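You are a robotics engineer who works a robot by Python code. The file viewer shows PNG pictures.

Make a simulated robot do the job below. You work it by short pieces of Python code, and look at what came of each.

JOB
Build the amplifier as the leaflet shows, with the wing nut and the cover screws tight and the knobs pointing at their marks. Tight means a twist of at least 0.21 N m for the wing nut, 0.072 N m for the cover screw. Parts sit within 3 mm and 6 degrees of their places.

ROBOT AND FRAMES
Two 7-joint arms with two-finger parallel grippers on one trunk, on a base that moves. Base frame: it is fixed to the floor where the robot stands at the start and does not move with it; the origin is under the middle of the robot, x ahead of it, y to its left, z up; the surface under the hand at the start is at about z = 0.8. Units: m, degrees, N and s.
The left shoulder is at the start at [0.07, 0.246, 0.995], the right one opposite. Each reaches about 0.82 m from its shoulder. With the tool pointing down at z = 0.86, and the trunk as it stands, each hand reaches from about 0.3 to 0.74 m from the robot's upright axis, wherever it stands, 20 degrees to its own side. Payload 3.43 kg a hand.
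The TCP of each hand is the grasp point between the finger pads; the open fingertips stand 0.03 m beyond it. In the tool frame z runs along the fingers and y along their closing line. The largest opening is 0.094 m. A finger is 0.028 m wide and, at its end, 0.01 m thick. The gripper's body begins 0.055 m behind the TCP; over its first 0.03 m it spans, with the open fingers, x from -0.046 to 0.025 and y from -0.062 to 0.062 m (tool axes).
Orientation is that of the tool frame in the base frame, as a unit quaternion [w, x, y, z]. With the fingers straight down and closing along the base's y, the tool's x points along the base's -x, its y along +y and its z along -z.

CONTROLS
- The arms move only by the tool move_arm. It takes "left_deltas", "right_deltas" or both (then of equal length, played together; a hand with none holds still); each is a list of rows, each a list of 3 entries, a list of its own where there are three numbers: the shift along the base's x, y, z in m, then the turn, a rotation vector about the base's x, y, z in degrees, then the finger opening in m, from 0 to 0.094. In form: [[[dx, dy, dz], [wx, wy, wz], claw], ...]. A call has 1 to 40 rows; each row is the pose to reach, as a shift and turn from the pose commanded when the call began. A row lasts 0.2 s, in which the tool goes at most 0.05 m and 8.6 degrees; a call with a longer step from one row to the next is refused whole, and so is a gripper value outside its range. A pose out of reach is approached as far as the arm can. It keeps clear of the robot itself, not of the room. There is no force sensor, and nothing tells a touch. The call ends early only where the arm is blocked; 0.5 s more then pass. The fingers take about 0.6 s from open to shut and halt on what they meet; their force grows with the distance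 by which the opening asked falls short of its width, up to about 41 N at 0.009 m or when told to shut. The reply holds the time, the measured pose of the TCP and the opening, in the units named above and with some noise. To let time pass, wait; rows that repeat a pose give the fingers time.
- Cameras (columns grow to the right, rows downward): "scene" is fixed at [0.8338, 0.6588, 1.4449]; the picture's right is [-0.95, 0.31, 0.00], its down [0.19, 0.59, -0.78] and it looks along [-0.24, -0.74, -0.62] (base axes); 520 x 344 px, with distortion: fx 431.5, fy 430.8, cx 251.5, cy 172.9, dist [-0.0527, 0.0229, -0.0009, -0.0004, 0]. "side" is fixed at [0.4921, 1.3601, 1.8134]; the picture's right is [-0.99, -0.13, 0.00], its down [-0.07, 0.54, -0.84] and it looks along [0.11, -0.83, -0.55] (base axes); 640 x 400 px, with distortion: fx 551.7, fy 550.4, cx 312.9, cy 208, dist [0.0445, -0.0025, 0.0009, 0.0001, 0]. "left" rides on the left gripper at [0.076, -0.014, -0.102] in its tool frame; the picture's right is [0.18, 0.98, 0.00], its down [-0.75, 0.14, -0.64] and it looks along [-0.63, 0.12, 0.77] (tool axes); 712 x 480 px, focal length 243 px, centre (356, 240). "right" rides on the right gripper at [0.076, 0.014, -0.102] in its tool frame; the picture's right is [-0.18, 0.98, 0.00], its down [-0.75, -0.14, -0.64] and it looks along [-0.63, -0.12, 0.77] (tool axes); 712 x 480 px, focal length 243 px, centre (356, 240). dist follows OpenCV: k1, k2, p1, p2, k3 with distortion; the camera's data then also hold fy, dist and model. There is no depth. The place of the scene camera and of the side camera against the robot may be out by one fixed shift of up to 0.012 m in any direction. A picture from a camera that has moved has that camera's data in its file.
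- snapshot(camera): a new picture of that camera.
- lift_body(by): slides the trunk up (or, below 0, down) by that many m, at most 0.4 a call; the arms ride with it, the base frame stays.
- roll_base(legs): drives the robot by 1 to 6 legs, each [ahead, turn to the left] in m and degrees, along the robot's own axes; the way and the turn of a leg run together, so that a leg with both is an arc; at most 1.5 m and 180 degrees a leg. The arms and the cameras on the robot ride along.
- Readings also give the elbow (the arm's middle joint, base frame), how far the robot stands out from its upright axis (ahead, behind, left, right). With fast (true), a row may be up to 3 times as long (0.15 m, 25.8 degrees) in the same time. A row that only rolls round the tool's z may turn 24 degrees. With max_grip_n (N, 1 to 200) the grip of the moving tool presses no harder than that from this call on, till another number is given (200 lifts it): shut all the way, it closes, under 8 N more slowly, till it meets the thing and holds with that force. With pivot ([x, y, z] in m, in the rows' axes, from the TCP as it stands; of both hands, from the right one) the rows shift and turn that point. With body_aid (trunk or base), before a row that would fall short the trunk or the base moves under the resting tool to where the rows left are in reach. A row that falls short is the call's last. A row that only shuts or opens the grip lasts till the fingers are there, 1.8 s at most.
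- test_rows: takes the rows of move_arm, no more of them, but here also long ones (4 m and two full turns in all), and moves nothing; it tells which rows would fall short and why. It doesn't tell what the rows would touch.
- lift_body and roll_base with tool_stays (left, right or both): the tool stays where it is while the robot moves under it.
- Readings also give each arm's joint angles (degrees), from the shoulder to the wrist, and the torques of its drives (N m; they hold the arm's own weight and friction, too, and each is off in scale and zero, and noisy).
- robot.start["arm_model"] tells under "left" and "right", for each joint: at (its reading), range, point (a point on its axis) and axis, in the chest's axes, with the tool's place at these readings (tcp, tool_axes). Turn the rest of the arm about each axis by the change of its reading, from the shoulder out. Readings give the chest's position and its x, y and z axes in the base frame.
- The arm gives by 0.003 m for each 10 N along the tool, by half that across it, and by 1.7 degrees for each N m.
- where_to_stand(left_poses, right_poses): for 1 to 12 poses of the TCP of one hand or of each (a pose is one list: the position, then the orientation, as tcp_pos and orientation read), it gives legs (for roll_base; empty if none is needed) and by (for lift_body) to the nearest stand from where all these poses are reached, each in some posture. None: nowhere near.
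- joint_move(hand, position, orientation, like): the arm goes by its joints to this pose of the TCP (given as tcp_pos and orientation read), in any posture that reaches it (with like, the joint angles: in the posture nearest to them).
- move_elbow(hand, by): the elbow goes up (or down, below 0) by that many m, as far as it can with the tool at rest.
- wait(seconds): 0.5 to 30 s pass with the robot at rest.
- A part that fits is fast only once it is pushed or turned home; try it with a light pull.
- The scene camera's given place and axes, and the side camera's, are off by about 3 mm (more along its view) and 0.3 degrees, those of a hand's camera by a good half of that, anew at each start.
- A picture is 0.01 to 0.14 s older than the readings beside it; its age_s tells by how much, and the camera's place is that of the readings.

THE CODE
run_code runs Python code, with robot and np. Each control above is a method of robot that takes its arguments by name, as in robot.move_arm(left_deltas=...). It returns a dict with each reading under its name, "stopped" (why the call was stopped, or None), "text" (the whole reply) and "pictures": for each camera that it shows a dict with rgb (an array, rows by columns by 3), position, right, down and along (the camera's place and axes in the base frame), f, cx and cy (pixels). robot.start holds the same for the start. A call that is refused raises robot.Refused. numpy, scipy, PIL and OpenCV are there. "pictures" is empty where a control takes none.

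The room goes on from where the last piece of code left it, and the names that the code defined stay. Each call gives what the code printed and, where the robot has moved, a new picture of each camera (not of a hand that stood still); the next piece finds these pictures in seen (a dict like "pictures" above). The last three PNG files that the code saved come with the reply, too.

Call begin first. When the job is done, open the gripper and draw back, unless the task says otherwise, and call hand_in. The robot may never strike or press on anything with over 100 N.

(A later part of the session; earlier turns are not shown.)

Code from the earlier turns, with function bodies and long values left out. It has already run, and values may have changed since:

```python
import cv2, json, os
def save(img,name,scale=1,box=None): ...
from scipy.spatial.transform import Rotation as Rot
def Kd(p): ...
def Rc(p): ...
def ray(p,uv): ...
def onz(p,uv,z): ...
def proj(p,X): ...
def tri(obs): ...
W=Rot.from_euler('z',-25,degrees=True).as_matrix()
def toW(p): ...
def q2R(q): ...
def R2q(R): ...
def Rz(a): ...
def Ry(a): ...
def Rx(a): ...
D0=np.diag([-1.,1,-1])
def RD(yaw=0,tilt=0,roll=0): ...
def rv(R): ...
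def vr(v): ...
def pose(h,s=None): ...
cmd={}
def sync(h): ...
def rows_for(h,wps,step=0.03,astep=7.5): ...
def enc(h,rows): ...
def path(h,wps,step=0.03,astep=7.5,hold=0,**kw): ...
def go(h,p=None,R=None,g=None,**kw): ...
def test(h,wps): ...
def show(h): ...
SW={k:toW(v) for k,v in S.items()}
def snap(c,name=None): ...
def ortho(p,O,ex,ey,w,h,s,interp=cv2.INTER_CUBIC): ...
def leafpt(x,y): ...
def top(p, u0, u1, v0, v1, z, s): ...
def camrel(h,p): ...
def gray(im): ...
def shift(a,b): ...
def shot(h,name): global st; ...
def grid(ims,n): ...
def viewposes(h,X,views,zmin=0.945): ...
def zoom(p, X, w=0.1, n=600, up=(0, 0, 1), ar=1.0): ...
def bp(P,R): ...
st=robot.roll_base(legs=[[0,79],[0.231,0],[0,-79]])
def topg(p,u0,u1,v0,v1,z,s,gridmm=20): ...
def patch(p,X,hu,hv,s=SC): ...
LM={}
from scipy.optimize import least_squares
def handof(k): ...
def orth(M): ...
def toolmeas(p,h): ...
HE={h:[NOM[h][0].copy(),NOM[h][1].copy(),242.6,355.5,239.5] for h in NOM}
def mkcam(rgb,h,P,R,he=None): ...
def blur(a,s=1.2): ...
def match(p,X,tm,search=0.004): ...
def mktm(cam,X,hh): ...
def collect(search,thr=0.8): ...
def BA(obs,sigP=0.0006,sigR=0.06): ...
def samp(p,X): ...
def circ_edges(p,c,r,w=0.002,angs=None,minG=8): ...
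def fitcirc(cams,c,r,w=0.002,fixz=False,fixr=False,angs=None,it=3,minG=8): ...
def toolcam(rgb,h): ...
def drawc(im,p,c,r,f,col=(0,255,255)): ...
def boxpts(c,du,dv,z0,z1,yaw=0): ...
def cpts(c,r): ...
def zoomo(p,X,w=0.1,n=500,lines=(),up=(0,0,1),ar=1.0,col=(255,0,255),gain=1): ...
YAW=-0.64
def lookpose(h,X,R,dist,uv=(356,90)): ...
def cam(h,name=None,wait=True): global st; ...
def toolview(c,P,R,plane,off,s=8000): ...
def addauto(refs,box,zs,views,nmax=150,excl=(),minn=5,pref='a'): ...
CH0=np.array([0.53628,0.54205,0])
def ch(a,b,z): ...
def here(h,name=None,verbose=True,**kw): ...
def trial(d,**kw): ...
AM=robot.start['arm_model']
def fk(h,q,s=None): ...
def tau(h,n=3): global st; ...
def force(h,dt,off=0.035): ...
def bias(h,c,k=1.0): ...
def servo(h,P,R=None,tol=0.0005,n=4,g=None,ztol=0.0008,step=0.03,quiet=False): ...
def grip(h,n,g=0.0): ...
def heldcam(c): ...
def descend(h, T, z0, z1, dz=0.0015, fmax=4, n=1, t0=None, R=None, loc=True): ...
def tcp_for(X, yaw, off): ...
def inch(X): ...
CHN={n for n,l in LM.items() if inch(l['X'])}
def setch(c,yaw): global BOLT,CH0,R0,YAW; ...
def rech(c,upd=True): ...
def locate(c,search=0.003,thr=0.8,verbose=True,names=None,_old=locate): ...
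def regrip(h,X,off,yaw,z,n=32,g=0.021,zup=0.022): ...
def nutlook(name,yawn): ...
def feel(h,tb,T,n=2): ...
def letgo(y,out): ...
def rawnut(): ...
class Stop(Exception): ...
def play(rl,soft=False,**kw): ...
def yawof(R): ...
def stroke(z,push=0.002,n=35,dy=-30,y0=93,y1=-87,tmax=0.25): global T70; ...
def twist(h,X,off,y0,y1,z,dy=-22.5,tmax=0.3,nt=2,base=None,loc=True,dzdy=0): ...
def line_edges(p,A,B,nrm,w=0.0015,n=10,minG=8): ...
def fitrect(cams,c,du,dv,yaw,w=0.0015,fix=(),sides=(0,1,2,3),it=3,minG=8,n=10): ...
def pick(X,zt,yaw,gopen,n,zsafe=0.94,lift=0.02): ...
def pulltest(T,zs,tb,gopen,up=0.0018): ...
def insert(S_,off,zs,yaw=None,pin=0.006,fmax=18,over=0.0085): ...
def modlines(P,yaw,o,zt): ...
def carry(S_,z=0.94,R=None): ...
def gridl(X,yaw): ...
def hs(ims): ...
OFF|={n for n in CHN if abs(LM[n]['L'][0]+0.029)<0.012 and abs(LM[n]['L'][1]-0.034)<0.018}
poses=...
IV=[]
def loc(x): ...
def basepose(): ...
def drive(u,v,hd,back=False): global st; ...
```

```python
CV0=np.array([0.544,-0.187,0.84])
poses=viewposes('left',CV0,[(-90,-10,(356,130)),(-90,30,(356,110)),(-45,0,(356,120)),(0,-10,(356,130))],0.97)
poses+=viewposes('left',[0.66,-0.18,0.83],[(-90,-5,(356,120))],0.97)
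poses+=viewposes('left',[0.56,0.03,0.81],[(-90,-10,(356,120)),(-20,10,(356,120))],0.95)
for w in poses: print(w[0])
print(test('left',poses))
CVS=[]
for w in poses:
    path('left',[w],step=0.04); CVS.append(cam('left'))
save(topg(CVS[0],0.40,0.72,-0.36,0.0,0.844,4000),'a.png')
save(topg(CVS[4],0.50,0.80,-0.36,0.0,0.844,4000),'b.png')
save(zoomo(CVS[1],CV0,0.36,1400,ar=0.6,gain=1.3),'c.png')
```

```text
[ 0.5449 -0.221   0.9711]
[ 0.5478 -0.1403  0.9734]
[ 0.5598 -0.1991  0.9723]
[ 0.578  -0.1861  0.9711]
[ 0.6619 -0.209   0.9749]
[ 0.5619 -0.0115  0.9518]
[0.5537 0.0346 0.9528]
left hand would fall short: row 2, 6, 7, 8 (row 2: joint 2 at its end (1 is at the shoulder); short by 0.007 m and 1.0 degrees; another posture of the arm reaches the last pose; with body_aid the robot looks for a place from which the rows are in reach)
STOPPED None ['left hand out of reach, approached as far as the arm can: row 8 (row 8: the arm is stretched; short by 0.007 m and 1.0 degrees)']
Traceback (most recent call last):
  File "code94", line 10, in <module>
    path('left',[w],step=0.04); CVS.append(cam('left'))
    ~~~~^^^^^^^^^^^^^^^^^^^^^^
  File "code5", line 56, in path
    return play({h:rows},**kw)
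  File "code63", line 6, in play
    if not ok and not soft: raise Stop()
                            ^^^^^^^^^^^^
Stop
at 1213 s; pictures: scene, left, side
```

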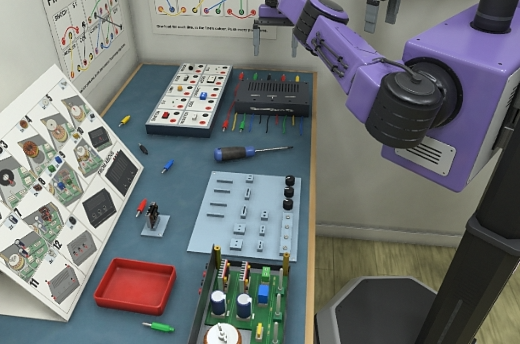

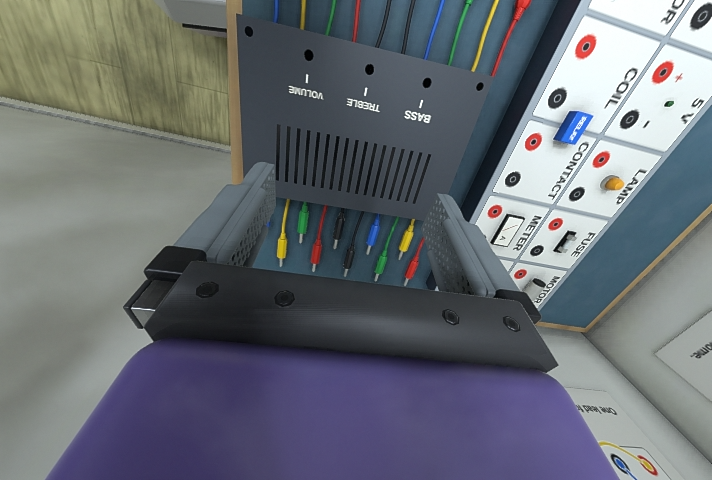

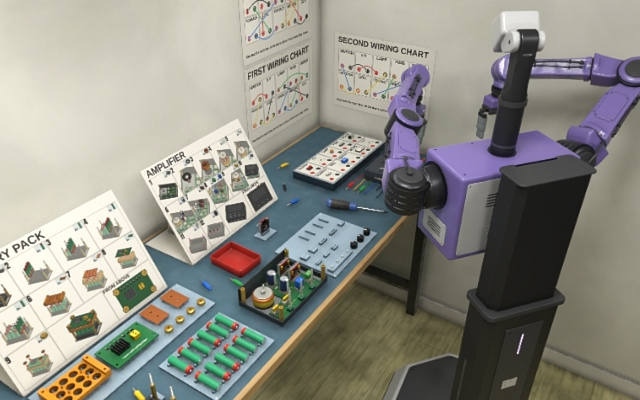

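```python
CVS=[cam('left')]
poses=viewposes('left',CV0,[(-90,30,(356,110)),(-45,10,(356,120))],0.97)
poses+=viewposes('left',[0.66,-0.16,0.83],[(-90,15,(356,120))],0.96)
poses+=viewposes('left',[0.56,0.03,0.81],[(-90,-10,(356,120)),(-20,10,(356,120))],0.95)
for w in poses:
    path('left',[w],step=0.04,soft=True); CVS.append(cam('left'))
save(topg(CVS[0],0.40,0.74,-0.36,-0.05,0.844,4000),'a.png')
save(zoomo(CVS[3],[0.65,-0.17,0.83],0.25,1200,ar=0.7,gain=1.3),'b.png')
save(zoomo(CVS[1],CV0,0.36,1400,ar=0.6,gain=1.3),'c.png')
```

```text
at 1226 s; pictures: scene, left, side, a.png, b.png, c.png
```

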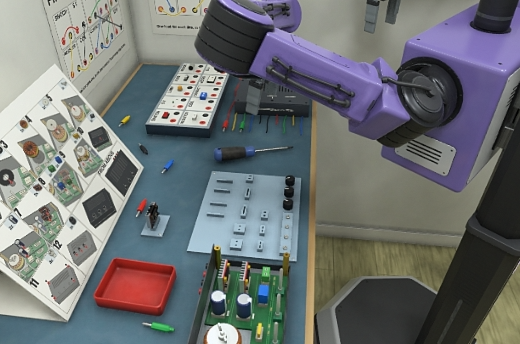

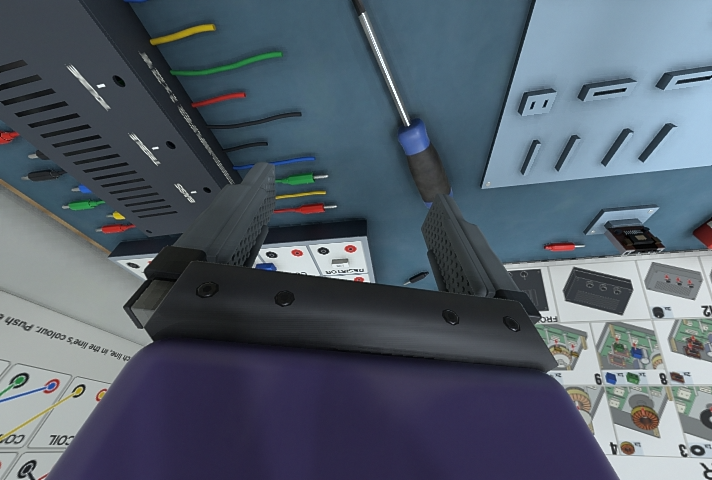

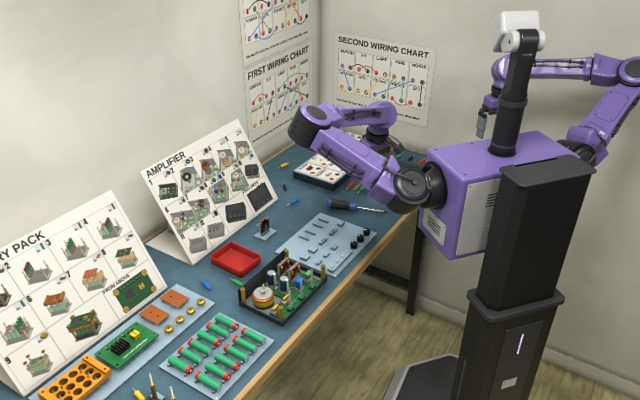

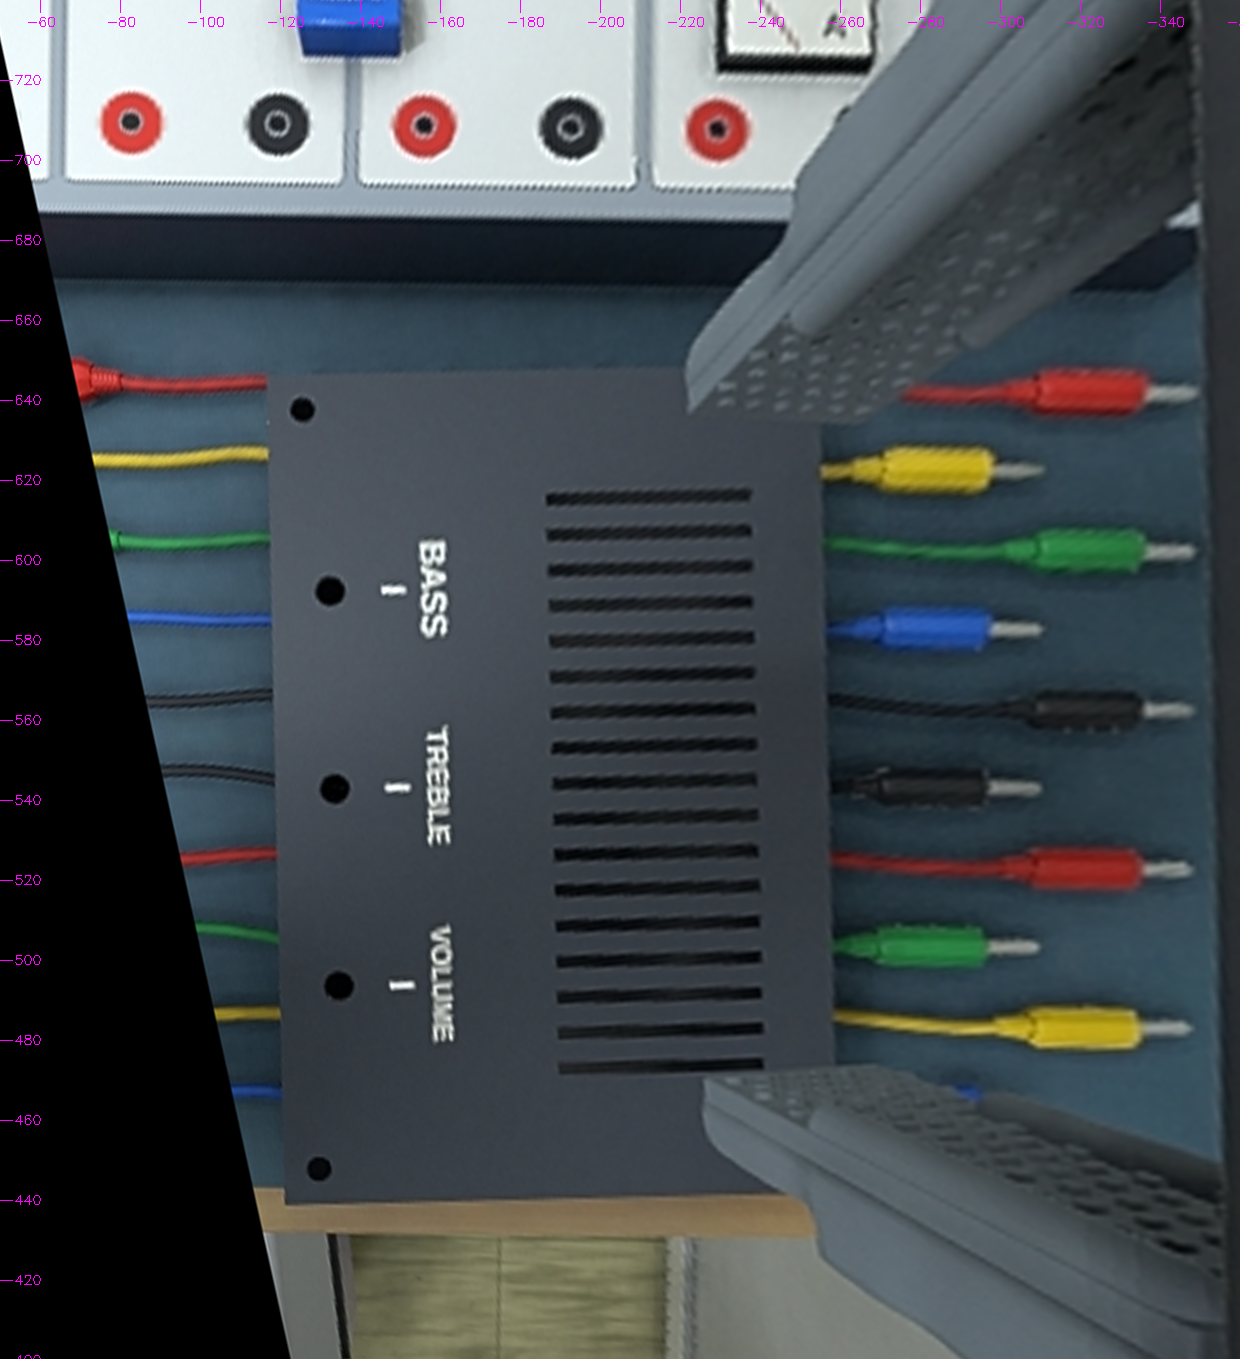

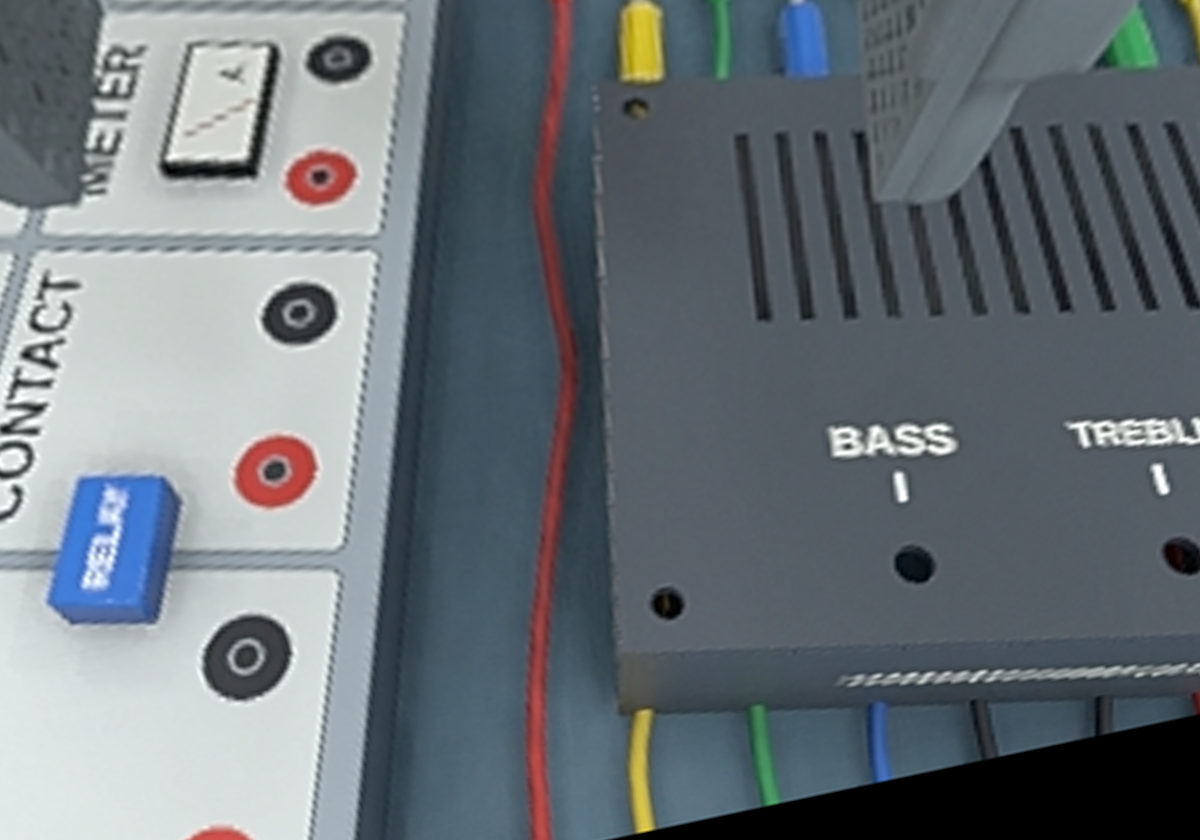

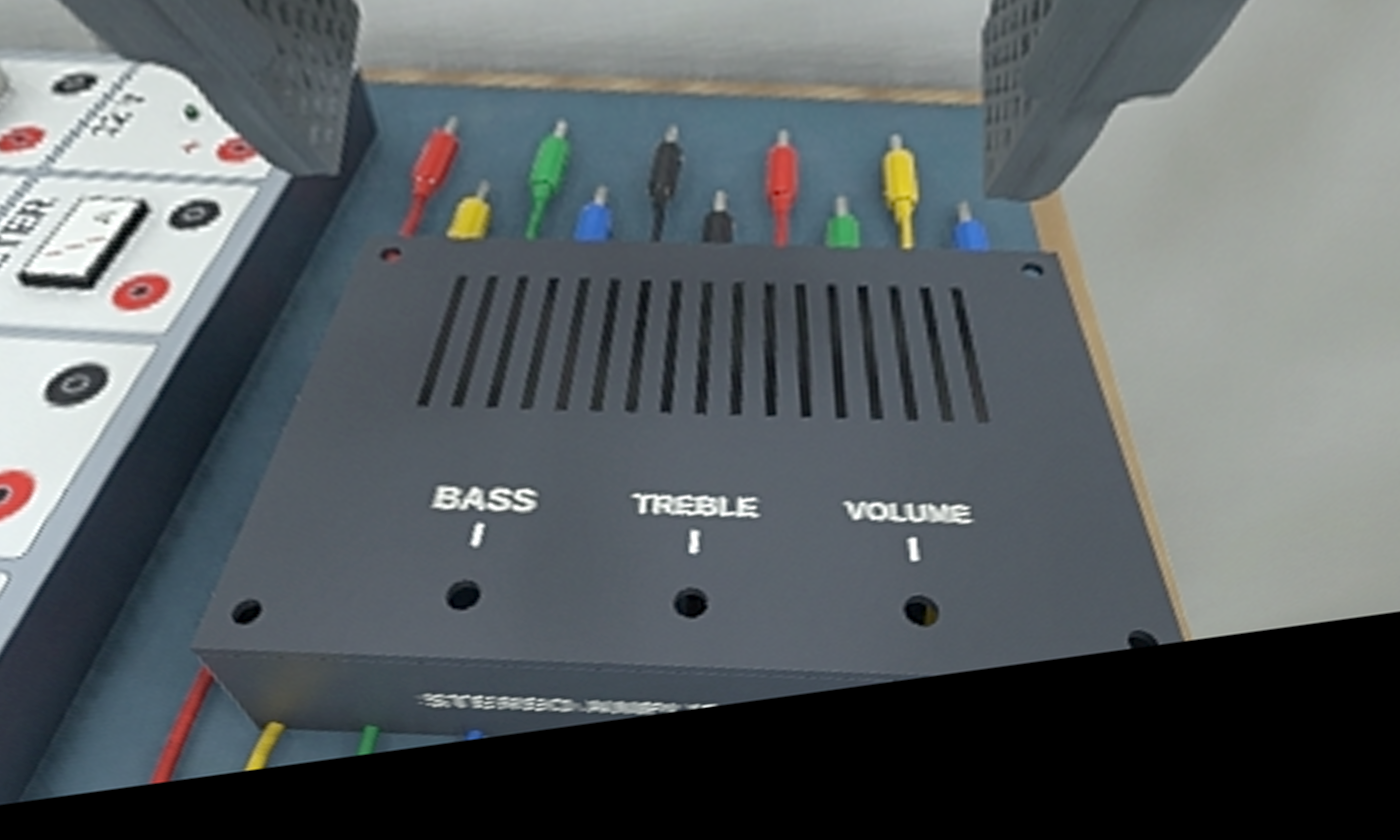

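```python
HOLES={'FL':(-61,96,3.05),'FR':(-61,-96,3.05),'RL':(61,96,3.05),'RR':(61,-96,3.05),'s1':(-55,50,3.7),'s2':(-55,0,3.7),'s3':(-55,-50,3.7)}
cvp=np.array([0.544,-0.1885,0.841]); cvR=Rz(-88.73)
for k,(a,b,r) in HOLES.items():
    X=cvp+cvR@np.array([a,b,0])/1000
    try:
        f=fitcirc(CVS[:4],X,r/1000,w=0.002,minG=4); print(k,f,np.round(cvR.T@(f[0][:3]-cvp*1000),2))
    except Exception as e: print(k,e)
print(fitrect(CVS[:4],cvp,0.14,0.21,-88.73,w=0.002,minG=3,n=30))
print('panel',fitcirc(CVS[:4],[0.7115,-0.1555,0.838],0.008,w=0.003))
save(hs([zoomo(CVS[2],[0.45,-0.125,0.82],0.12,700,boxpts(cvp,0.14,0.21,0.802,0.841,-88.73),gain=1.5),zoomo(CVS[3],[0.645,-0.125,0.82],0.12,700,boxpts(cvp,0.14,0.21,0.802,0.841,-88.73),gain=1.5)]),'a.png')
```

```text
FL (array([ 638.53, -125.19,  841.62,    2.98]), 142, 240) [-61.2   95.91   0.62]
FR (array([ 447.07, -129.37,  842.04,    2.98]), 131, 157) [-61.26 -95.6    1.04]
RL (array([ 641.34, -246.84,  841.8 ,    2.44]), 146, 231) [60.48 96.02  0.8 ]
RR (array([ 449.37, -252.2 ,  840.72,    3.12]), 132, 219) [ 61.59 -96.02  -0.28]
s1 (array([ 592.71, -132.22,  841.64,    3.66]), 148, 240) [-55.19  49.95   0.64]
s2 (array([ 542.84, -133.34,  841.73,    3.65]), 152, 240) [-55.17   0.06   0.73]
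s3 (array([ 492.87, -134.41,  841.76,    3.72]), 131, 220) [-55.21 -49.92   0.76]
(array([ 544.03, -188.65,  840.59,  140.84,  211.11,  -88.72]), 261, 435)
panel (array([ 714.51, -155.89,  835.79,    7.98]), 137, 186)
at 1226 s; pictures: a.png
```

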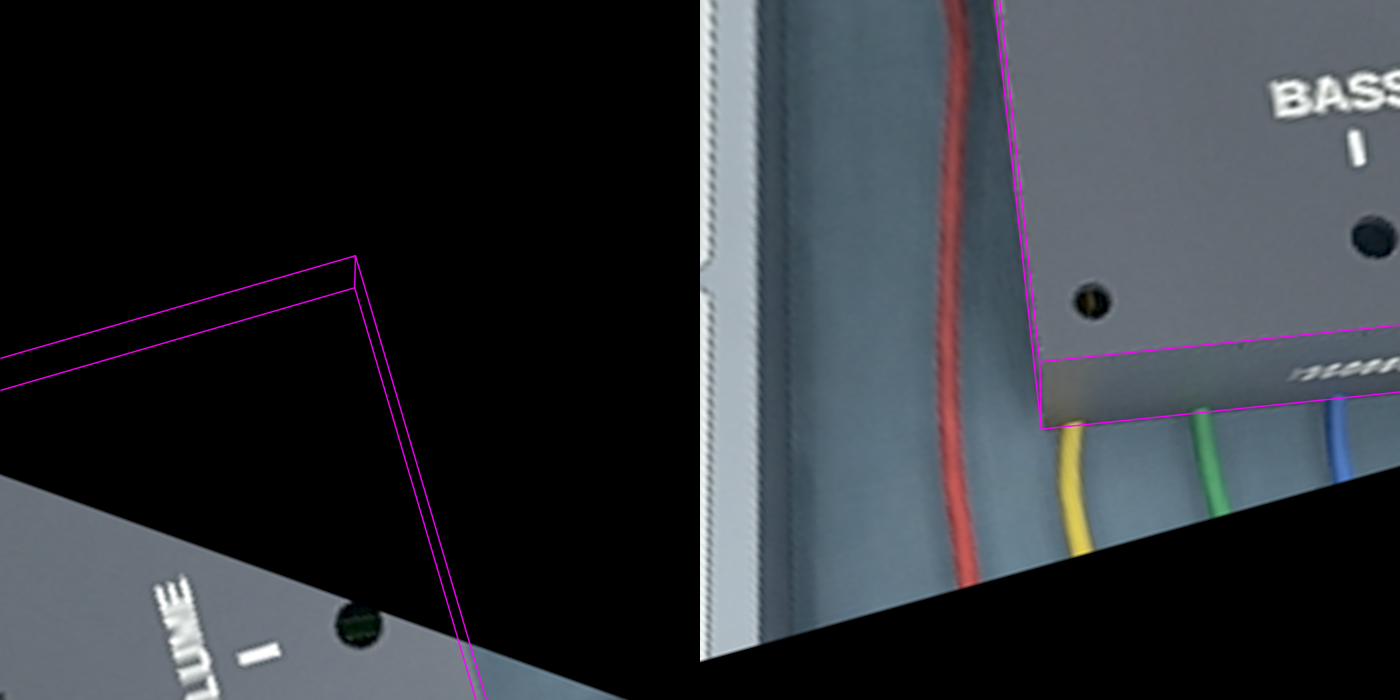

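```python
cvp=np.array([0.54405,-0.1883,0.8416]); cvR=Rz(-88.73)
def inframe(c,p,R):
    # camera c expressed in the frame (p,R)
    return mkcam(c['rgb'],c['hand'],R.T@(c['P']-p),R.T@c['Rt'])
def pnp(c,X,uv,sp=3.0,sr=1.0):
    h=c['hand']
    def mk(x): return mkcam(c['rgb'],h,c['P']+x[:3]/1000,vr(x[3:])@c['Rt'])
    def f(x):
        e=(proj(mk(x),X)-uv); f.e=e; e=e/0.3; nrm=np.linalg.norm(e,axis=1,keepdims=True); e=e*np.sqrt(2*np.log1p(nrm**2/2)/(nrm**2+1e-12))
        return np.concatenate([e.ravel(),x/np.array([sp]*3+[sr]*3)])
    r=least_squares(f,np.zeros(6)); f(r.x); o=mk(r.x); e=np.linalg.norm(f.e,axis=1); o['n']=int((e<0.8).sum()); o['med']=float(np.median(e)); o['x']=r.x
    o['sd']=np.sqrt(np.diag(np.linalg.inv(r.jac.T@r.jac))); return o
cc=inframe(CVS[0],cvp,cvR); X=[];uv=[]
for k,(a,b,r) in HOLES.items():
    if k in('RL','RR'): continue
    f=fitcirc([cc],np.array([a,b,0])/1000,r/1000,fixz=True,w=0.0015,minG=4); print(k,f); X.append(np.array([a,b,0])/1000); uv.append(proj(cc,f[0][:3]/1000)[0])
cc=pnp(cc,np.array(X),np.array(uv),0.5,0.05); print(cc['x'],cc['med'])
CL={}
def addc(n,a,b,ha,hb,c=cc):
    X=np.array([a,b,0])/1000; CL[n]=dict(X=X,tm=mktm(c,X,(ha/1000,hb/1000)))
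for k,(a,b,r) in HOLES.items():
    addc(k,a,b,5.5,5.5)
for k in('RL','RR'): CL[k]['tm']=CL['FR']['tm']
for b in(50,0,-50):
    addc('tick%d'%b,-39.3,b,5,4); addc('txA%d'%b,-29,b+7,5,7); addc('txB%d'%b,-29,b-7,5,7)
for b in(-72,-45,-18,18,45,54,63,72):
    addc('sF%d'%b,-1,b,5,5); addc('sR%d'%b,51,b,5,5)
im=top(cc,-0.08,0.08,-0.115,0.115,0,5000).copy()
for n,l in CL.items(): cv2.circle(im,(int((0.115-l['X'][1])*5000),int((0.08-l['X'][0])*5000)),6,(255,0,255),1)
save(im,'a.png')
def coverfrom(c,p,R,search=0.004,thr=0.75,sp=3.0,sr=1.0,verbose=True):
    for it in range(2):
        k=inframe(c,p,R); X=[];uv=[]
        for n,l in CL.items():
            Y,s=match(k,l['X'],l['tm'],search if it==0 else 0.0015)
            if s>thr: X.append(l['X']); uv.append(proj(k,Y)[0])
        if len(X)<3: print('cover: few',len(X)); return p,R,0
        o=pnp(k,np.array(X),np.array(uv),sp,sr)
        R=c['Rt']@o['Rt'].T; p=c['P']-R@o['P']
    if verbose: print('cover n',o['n'],'/',len(X),'med %.2f'%o['med'],'p',np.round(p*1000,2),'rpy',np.round(Rot.from_matrix(R).as_euler('xyz',degrees=True),2),'sd',np.round(o['sd'],2))
    return p,R,o['n']
for c in CVS[:4]: coverfrom(c,cvp,cvR)
def elbow(h): return W.T@np.array(st[h+'_elbow'])
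go('left',[0.56,0.05,1.0],RD(0),step=0.04)
print(elbow('right'))
for P in([0.33,-0.22,1.03],[0.39,-0.17,1.0]):
    go('right',P,RD(-20 if P[0]<0.35 else 0),step=0.03); print(elbow('right'),st['right_joint angles'])
```

```text
FL (array([-61.  ,  96.07,   0.  ,   3.01]), 62, 60)
FR (array([-61.01, -95.68,   0.  ,   3.03]), 62, 60)
s1 (array([-55.  ,  50.11,   0.  ,   3.65]), 62, 60)
s2 (array([-54.94,   0.17,   0.  ,   3.66]), 62, 60)
s3 (array([-54.98, -49.55,   0.  ,   3.6 ]), 62, 60)
[ 0.0128 -0.2113  0.2285 -0.0042  0.003   0.0022] 0.06506891341563036
cover n 30 / 30 med 0.00 p [ 544.27 -188.29  841.37] rpy [  0.     0.   -88.73] sd [0.55 0.48 0.22 0.19 0.23 0.04]
cover n 31 / 31 med 0.11 p [ 543.94 -187.44  841.92] rpy [ -0.01   0.01 -88.73] sd [0.24 0.3  0.21 0.11 0.11 0.07]
cover n 30 / 30 med 0.05 p [ 544.15 -189.13  841.11] rpy [ -0.    -0.07 -88.76] sd [0.4  0.32 0.21 0.14 0.17 0.05]
cover n 30 / 30 med 0.09 p [ 543.87 -188.31  841.54] rpy [  0.02   0.09 -88.7 ] sd [0.28 0.22 0.36 0.1  0.12 0.05]
[-0.0739 -0.2793  1.2667]
[ 0.0084 -0.2836  1.2767] [146.5, 41.7, 48.7, 115.2, -25.8, -92.4, 63.3]
[ 0.0809 -0.2747  1.2677] [135.0, 29.9, 57.2, 108.5, -29.3, -87.9, 49.6]
at 1231 s; pictures: scene, right, left, side, a.png
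```

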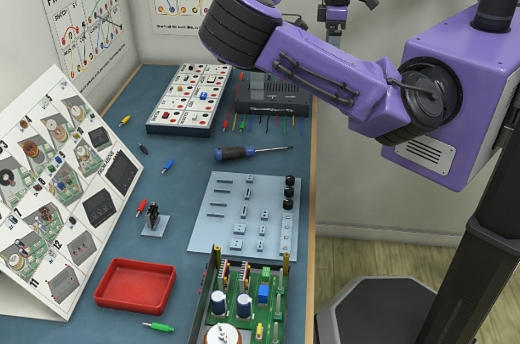

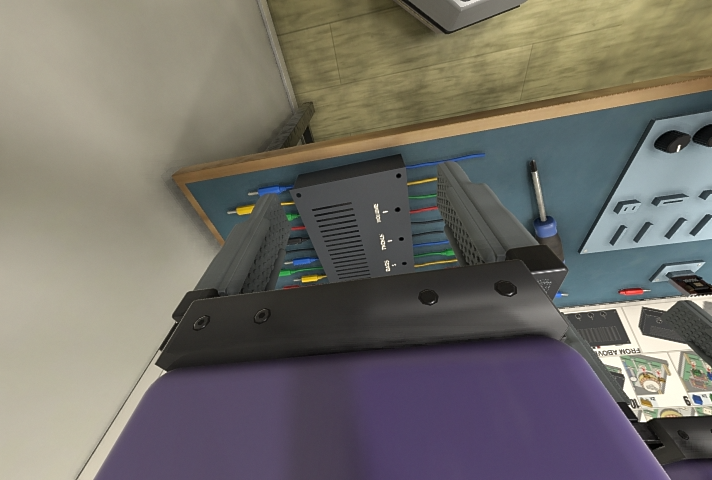

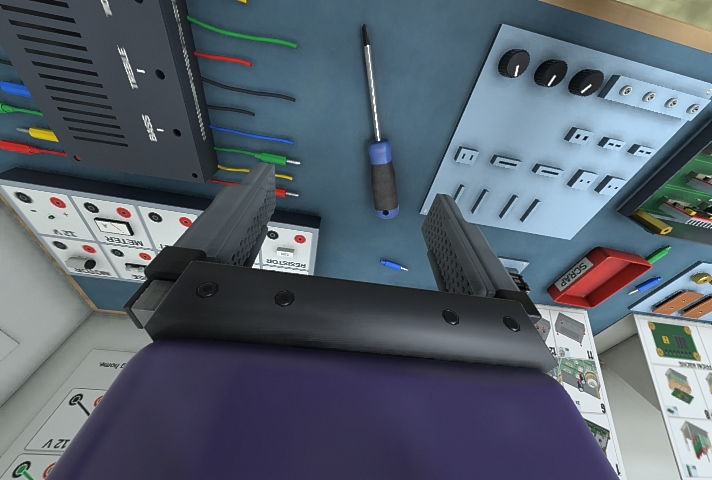

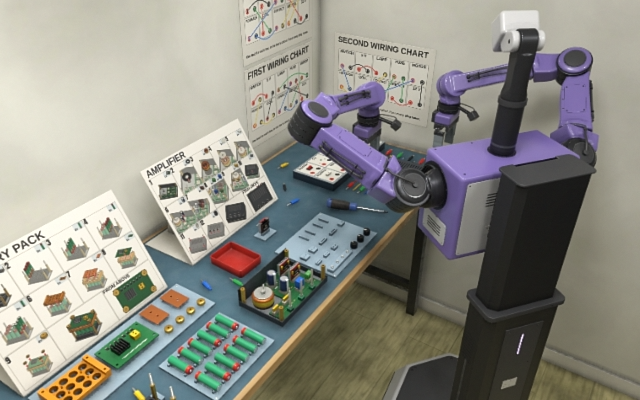

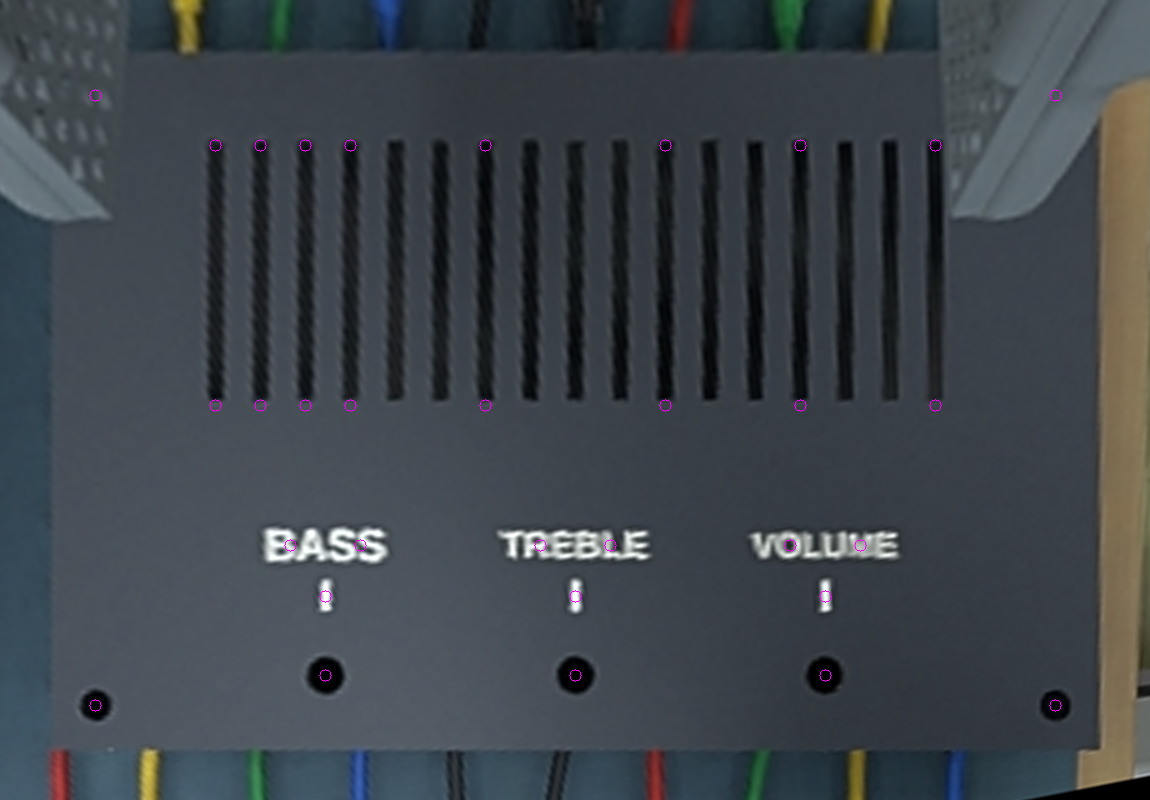

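```python
import inspect
st=robot.wait(seconds=0.5)
print(st['text'])
from PIL import Image
for k in ['scene','side']:
    p=robot.snapshot(camera=k)['pictures'][k]
    Image.fromarray(p['rgb']).resize((p['rgb'].shape[1]*2,p['rgb'].shape[0]*2),Image.LANCZOS).save(k+'_now.png')
```

```text
t: 1231.1
left_tcp_pos: [0.5311, -0.1941, 1.0001]
left_orientation: [-0.003, 0.217, 0.976, 0.0]
left_finger_gap: 0.0941
left_joint angles: [135.2, 46.9, 55.4, 113.9, -33.3, -95.7, 122.2]
left_joint torques: [9.0, -2.07, 7.58, -3.14, 0.08, 0.1, 0.01]
left_elbow: [0.6672, 0.1124, 1.2352]
right_tcp_pos: [0.2843, -0.3174, 1.002]
right_orientation: [0.002, 0.218, 0.976, -0.002]
right_finger_gap: 0.0933
right_joint angles: [135.0, 29.9, 57.2, 108.4, -29.4, -87.8, 49.6]
right_joint torques: [11.55, 0.76, 7.0, -4.35, -0.03, -0.02, -0.06]
right_elbow: [-0.0404, -0.2839, 1.2657]
trunk travel left (down, up): [-0.673, 0.167]
robot x, y, heading: [0.1672, 0.1239, -63.5]
stands out: [0.5, 0.272, 0.518, 0.442]
chest position: [0.1673, 0.1212, 1.0923]
chest axes: [[0.4499, -0.8931, -0.0002], [0.8931, 0.4499, -0.0001], [0.0002, -0.0001, 1.0]]
at 1231 s; pictures: scene, side, scene_now.png, side_now.png
```

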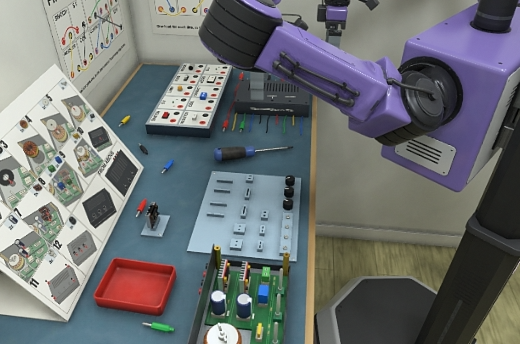

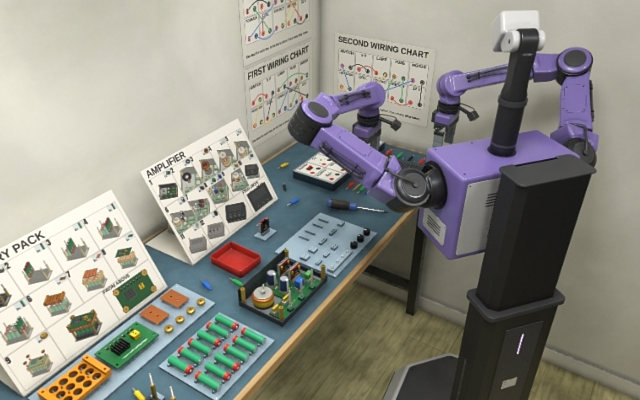

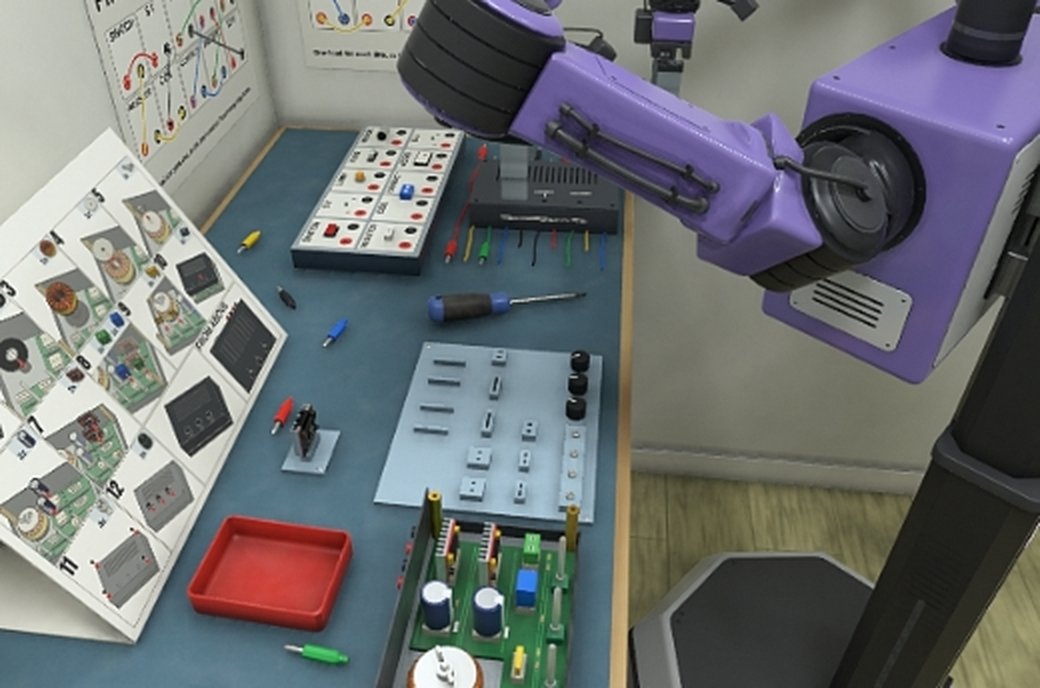

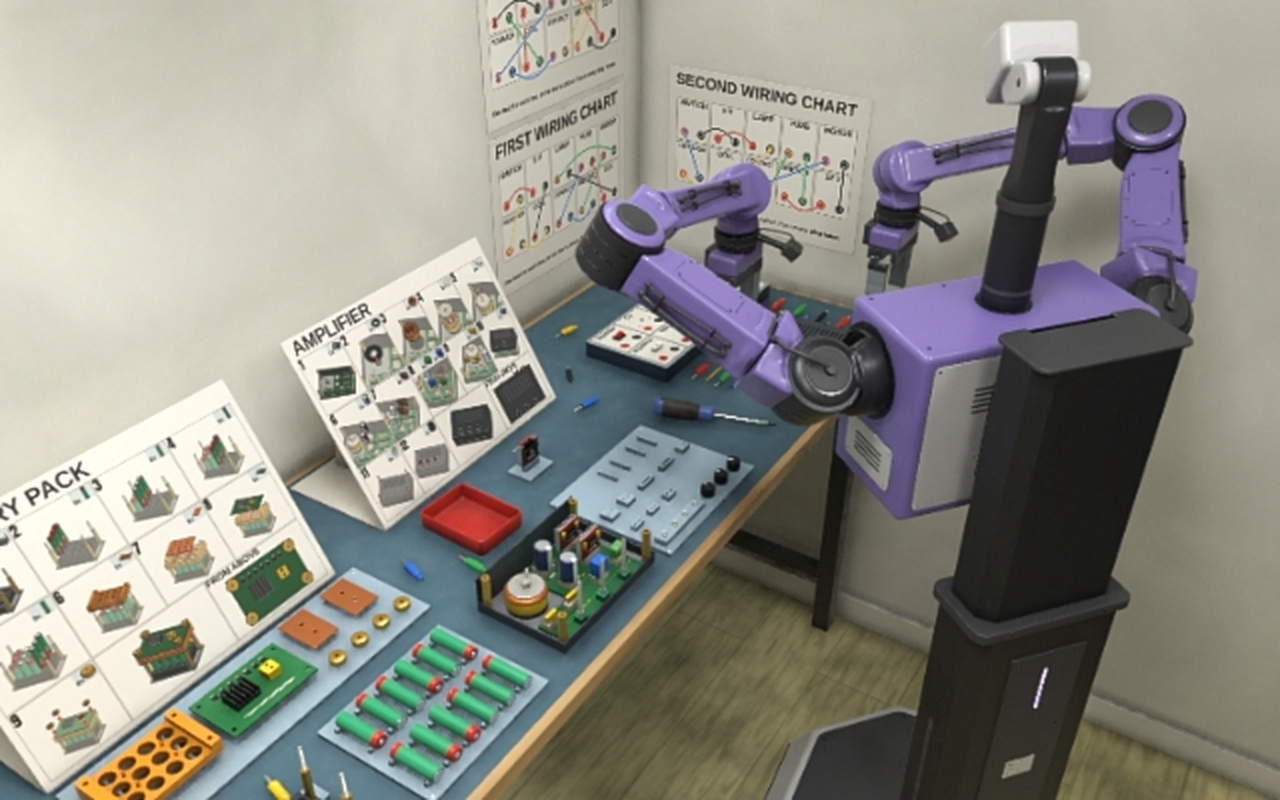

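```python
print(len(CVS),[ (np.round(c['P'],3),round(yawof(c['Rt']),1),c['hand']) for c in CVS])
save(grid([c['rgb'] for c in CVS],2),'a.png')
print(HE); print(CL.keys())
```

```text
6 [(array([ 0.544, -0.214,  0.972]), -88.7, 'left'), (array([ 0.548, -0.141,  0.974]), -90.0, 'left'), (array([ 0.544, -0.185,  0.973]), -45.4, 'left'), (array([ 0.665, -0.148,  0.964]), -90.1, 'left'), (array([ 0.565, -0.013,  0.953]), -90.2, 'left'), (array([0.554, 0.033, 0.953]), -20.2, 'left')]
{'left': [array([ 0.075 , -0.0136, -0.101 ]), array([[ 0.187 , -0.7547, -0.6288],
       [ 0.9824,  0.1438,  0.1195],
       [ 0.0002, -0.6401,  0.7683]]), np.float64(242.81972602852176), np.float64(355.4777336212634), np.float64(239.5149775628769)], 'right': [array([ 0.0754,  0.0133, -0.1017]), array([[-0.1888, -0.7515, -0.6322],
       [ 0.982 , -0.1435, -0.1226],
       [ 0.0014, -0.644 ,  0.765 ]]), np.float64(242.92309728848835), np.float64(355.4575727224375), np.float64(239.73224222058343)]}
dict_keys(['FL', 'FR', 'RL', 'RR', 's1', 's2', 's3', 'tick50', 'txA50', 'txB50', 'tick0', 'txA0', 'txB0', 'tick-50', 'txA-50', 'txB-50', 'sF-72', 'sR-72', 'sF-45', 'sR-45', 'sF-18', 'sR-18', 'sF18', 'sR18', 'sF45', 'sR45', 'sF54', 'sR54', 'sF63', 'sR63', 'sF72', 'sR72'])
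at 1231 s; pictures: a.png
```

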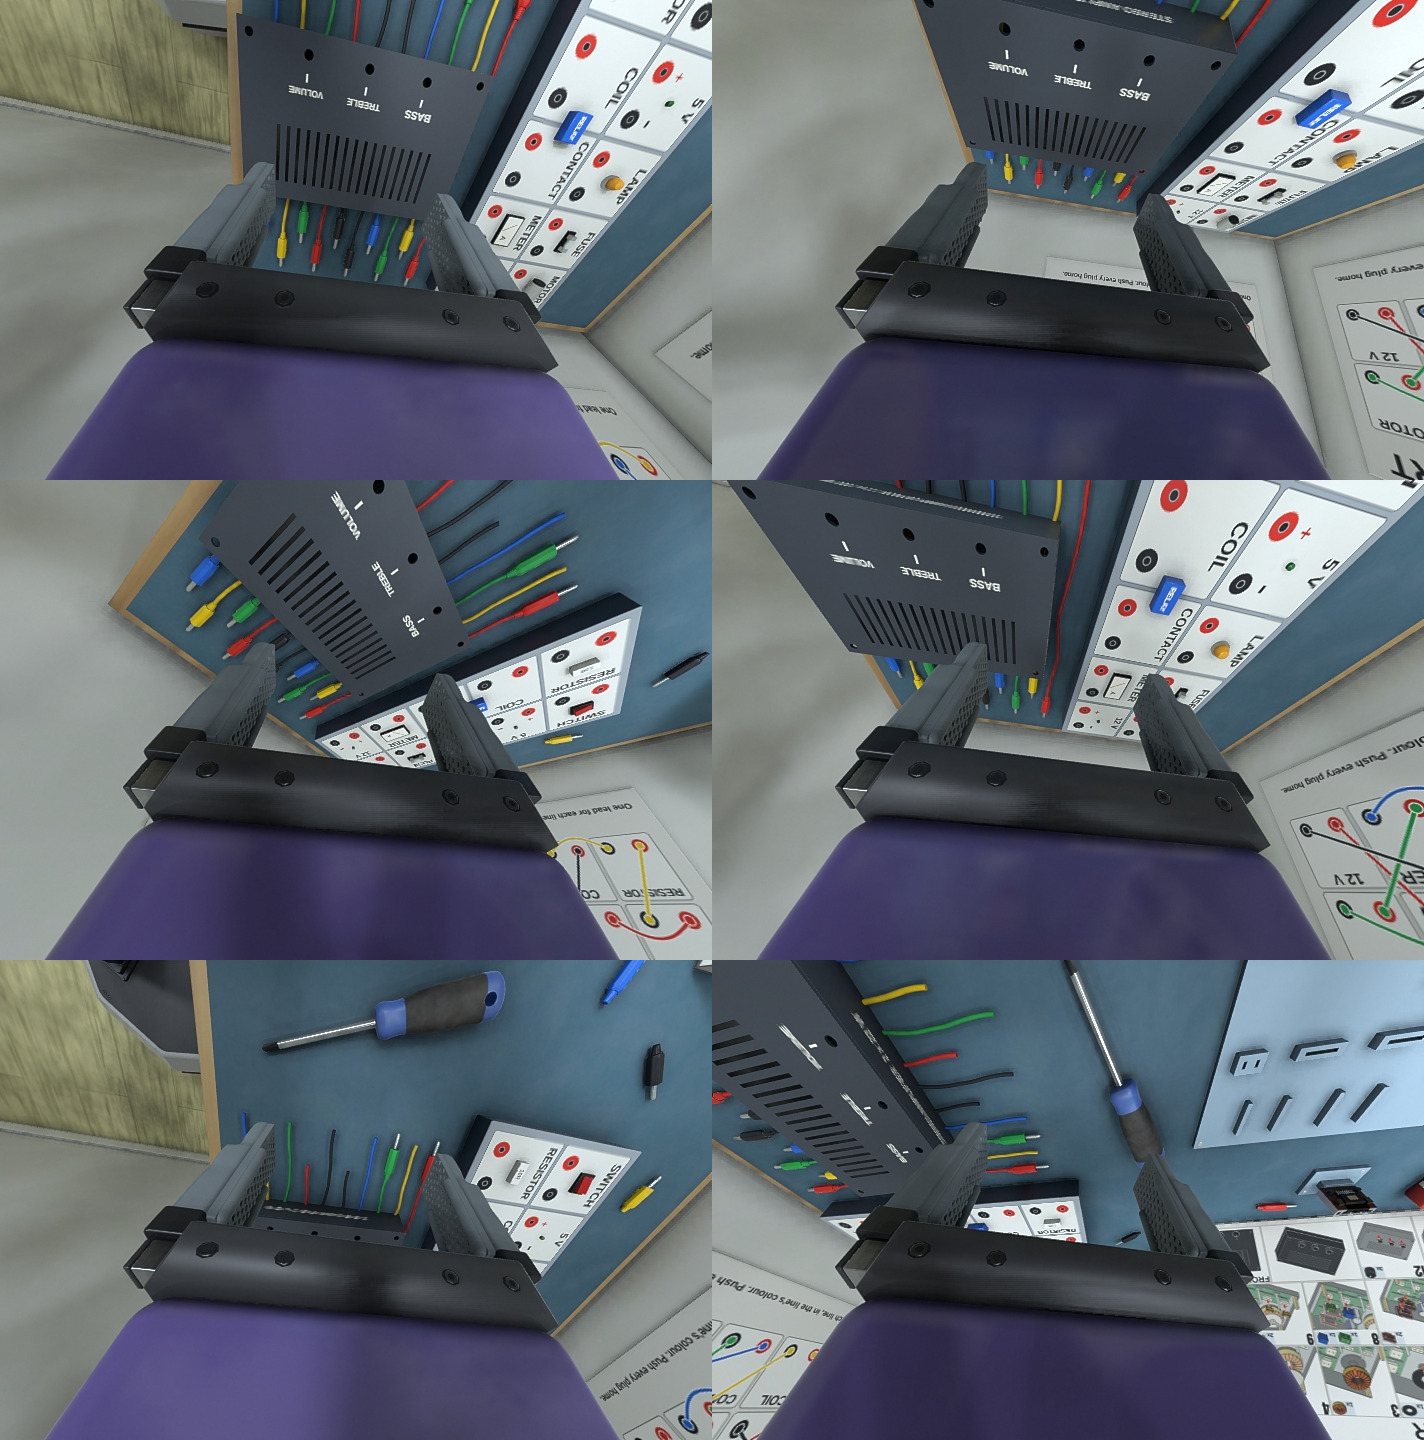

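```python
print([AM[h]['range'] for h in ('left','right')])
sync('left');sync('right')
go('right',[0.42,-0.13,1.0],RD(0))
drive(0.115,0.135,-52)
print(elbow('left'),elbow('right'),cmd['left'][0],cmd['right'][0])
def cv(a,b,z=0,p=None,R=None):
    p=cvp if p is None else p; R=cvR if R is None else R
    return p+R@np.array([a,b,z])/1000
print(cvp,yawof(cvR@D0))
CY=-88.73
for h,b in (('left',119),('right',-119)):
    print(h,test(h,[(cv(-5,b,150),RD(CY+90),None),(cv(-5,b,8),None,None)]))
```

```text
[[[-66.0, 170.0], [-23.0, 147.0], [-147.0, 147.0], [2.0, 144.0], [-164.0, 164.0], [-164.0, 164.0], [-172.0, 172.0]], [[-66.0, 170.0], [-23.0, 147.0], [-147.0, 147.0], [2.0, 144.0], [-164.0, 164.0], [-164.0, 164.0], [-172.0, 172.0]]]
[[0, -33.23371718636204], [0.05049789241922987, 0], [0, 19.733717186362043]]
None []
base (np.float64(0.11386692298698615), np.float64(0.12967144577537404), -53.599999999999994) [0.5, 0.272, 0.517, 0.401]
[0.6089 0.2093 1.2344] [ 0.0195 -0.293   1.2711] [ 0.5255 -0.1154  1.0004] [ 0.3418 -0.2492  0.998 ]
[ 0.5441 -0.1883  0.8416] -88.73
left every row is in reach
right every row is in reach
at 1236 s; pictures: scene, right, left, side
```

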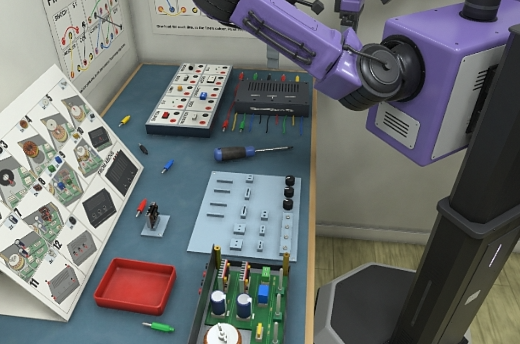

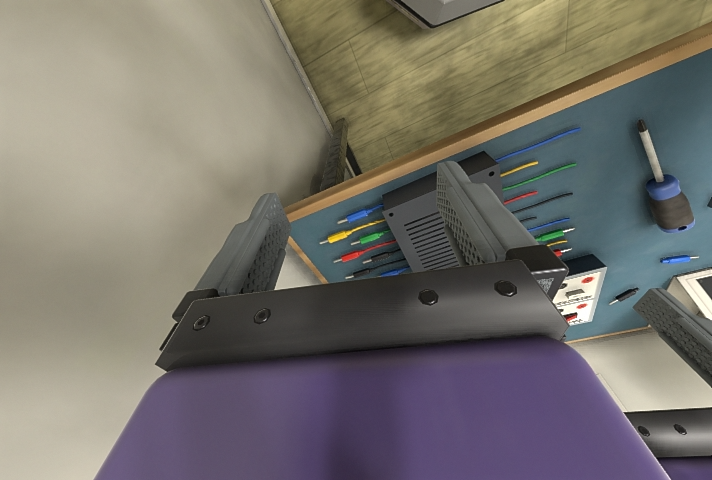

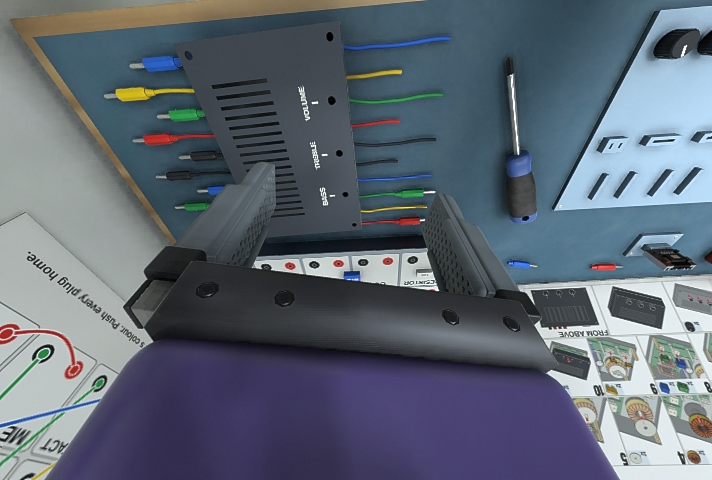

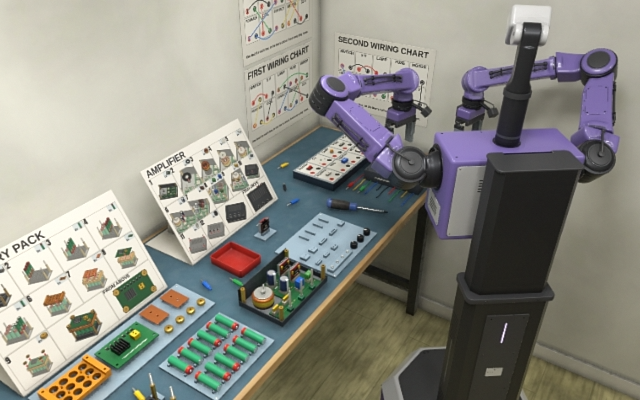

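```python
def both(tl,tr,step=0.03,astep=7.5,hold=0,**kw):
    # straight move of both hands with equal numbers of rows
    T={'left':tl,'right':tr}; n=1
    for h,t in T.items():
        if t is not None: n=max(n,len(rows_for(h,[t],step,astep)))
    rl={}
    for h,t in T.items():
        if t is None: continue
        p0,R0_,g0=cmd[h]; p1=p0 if t[0] is None else np.array(t[0],float); R1=R0_ if t[1] is None else t[1]; g=g0 if t[2] is None else t[2]
        w=rv(R1@R0_.T); rl[h]=[(p0+(p1-p0)*i/n,vr(w*i/n)@R0_,g) for i in range(1,n+1)]; rl[h]+=[rl[h][-1]]*hold
    return play(rl,**kw)
RG=RD(CY+90)
both((cv(-5,124,150),RG,0.06),(cv(-5,-124,150),RG,0.06))
print(elbow('left'),elbow('right'))
both((cv(-5,124,80),RG,0.06),(cv(-5,-124,80),RG,0.06))
print(elbow('left'),elbow('right')); show('left'); show('right')
cl=cam('left'); cr=cam('right')
pl,Rl,_=coverfrom(cl,cvp,cvR,search=0.008); pr,Rr,_=coverfrom(cr,cvp,cvR,search=0.008)
```

```text
[0.6097 0.153  1.2148] [ 0.1023 -0.2657  1.2578]
[0.6176 0.1453 1.1863] [ 0.1176 -0.2732  1.226 ]
left t 1239.4 p [ 0.6714 -0.1784  0.9219] err mm [3.5 2.2 0.3] rot err [-0.03  0.11 -0.28] gap 0.0599 q [117.2, 38.8, 52.2, 81.0, -39.0, -89.5, 112.7] tau [12.13, -1.17, 7.75, -2.99, -0.01, 0.15, 0.05]
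right t 1239.4 p [ 0.4217 -0.1885  0.9195] err mm [ 1.7 -2.4 -2.1] rot err [ 0.03 -0.11  0.19] gap 0.0595 q [120.1, 4.1, 62.0, 92.1, -35.7, -79.0, 41.3] tau [13.44, 4.35, 7.45, -3.75, -0.1, -0.01, -0.03]
cover n 13 / 13 med 0.08 p [ 544.09 -188.31  841.88] rpy [ -0.49  -0.16 -88.79] sd [0.52 0.79 0.61 0.55 0.34 0.06]
cover n 10 / 11 med 0.08 p [ 544.31 -188.14  841.61] rpy [ -0.18  -0.01 -88.74] sd [0.69 0.51 0.95 0.36 0.32 0.2 ]
at 1240 s; pictures: scene, right, left, side
```

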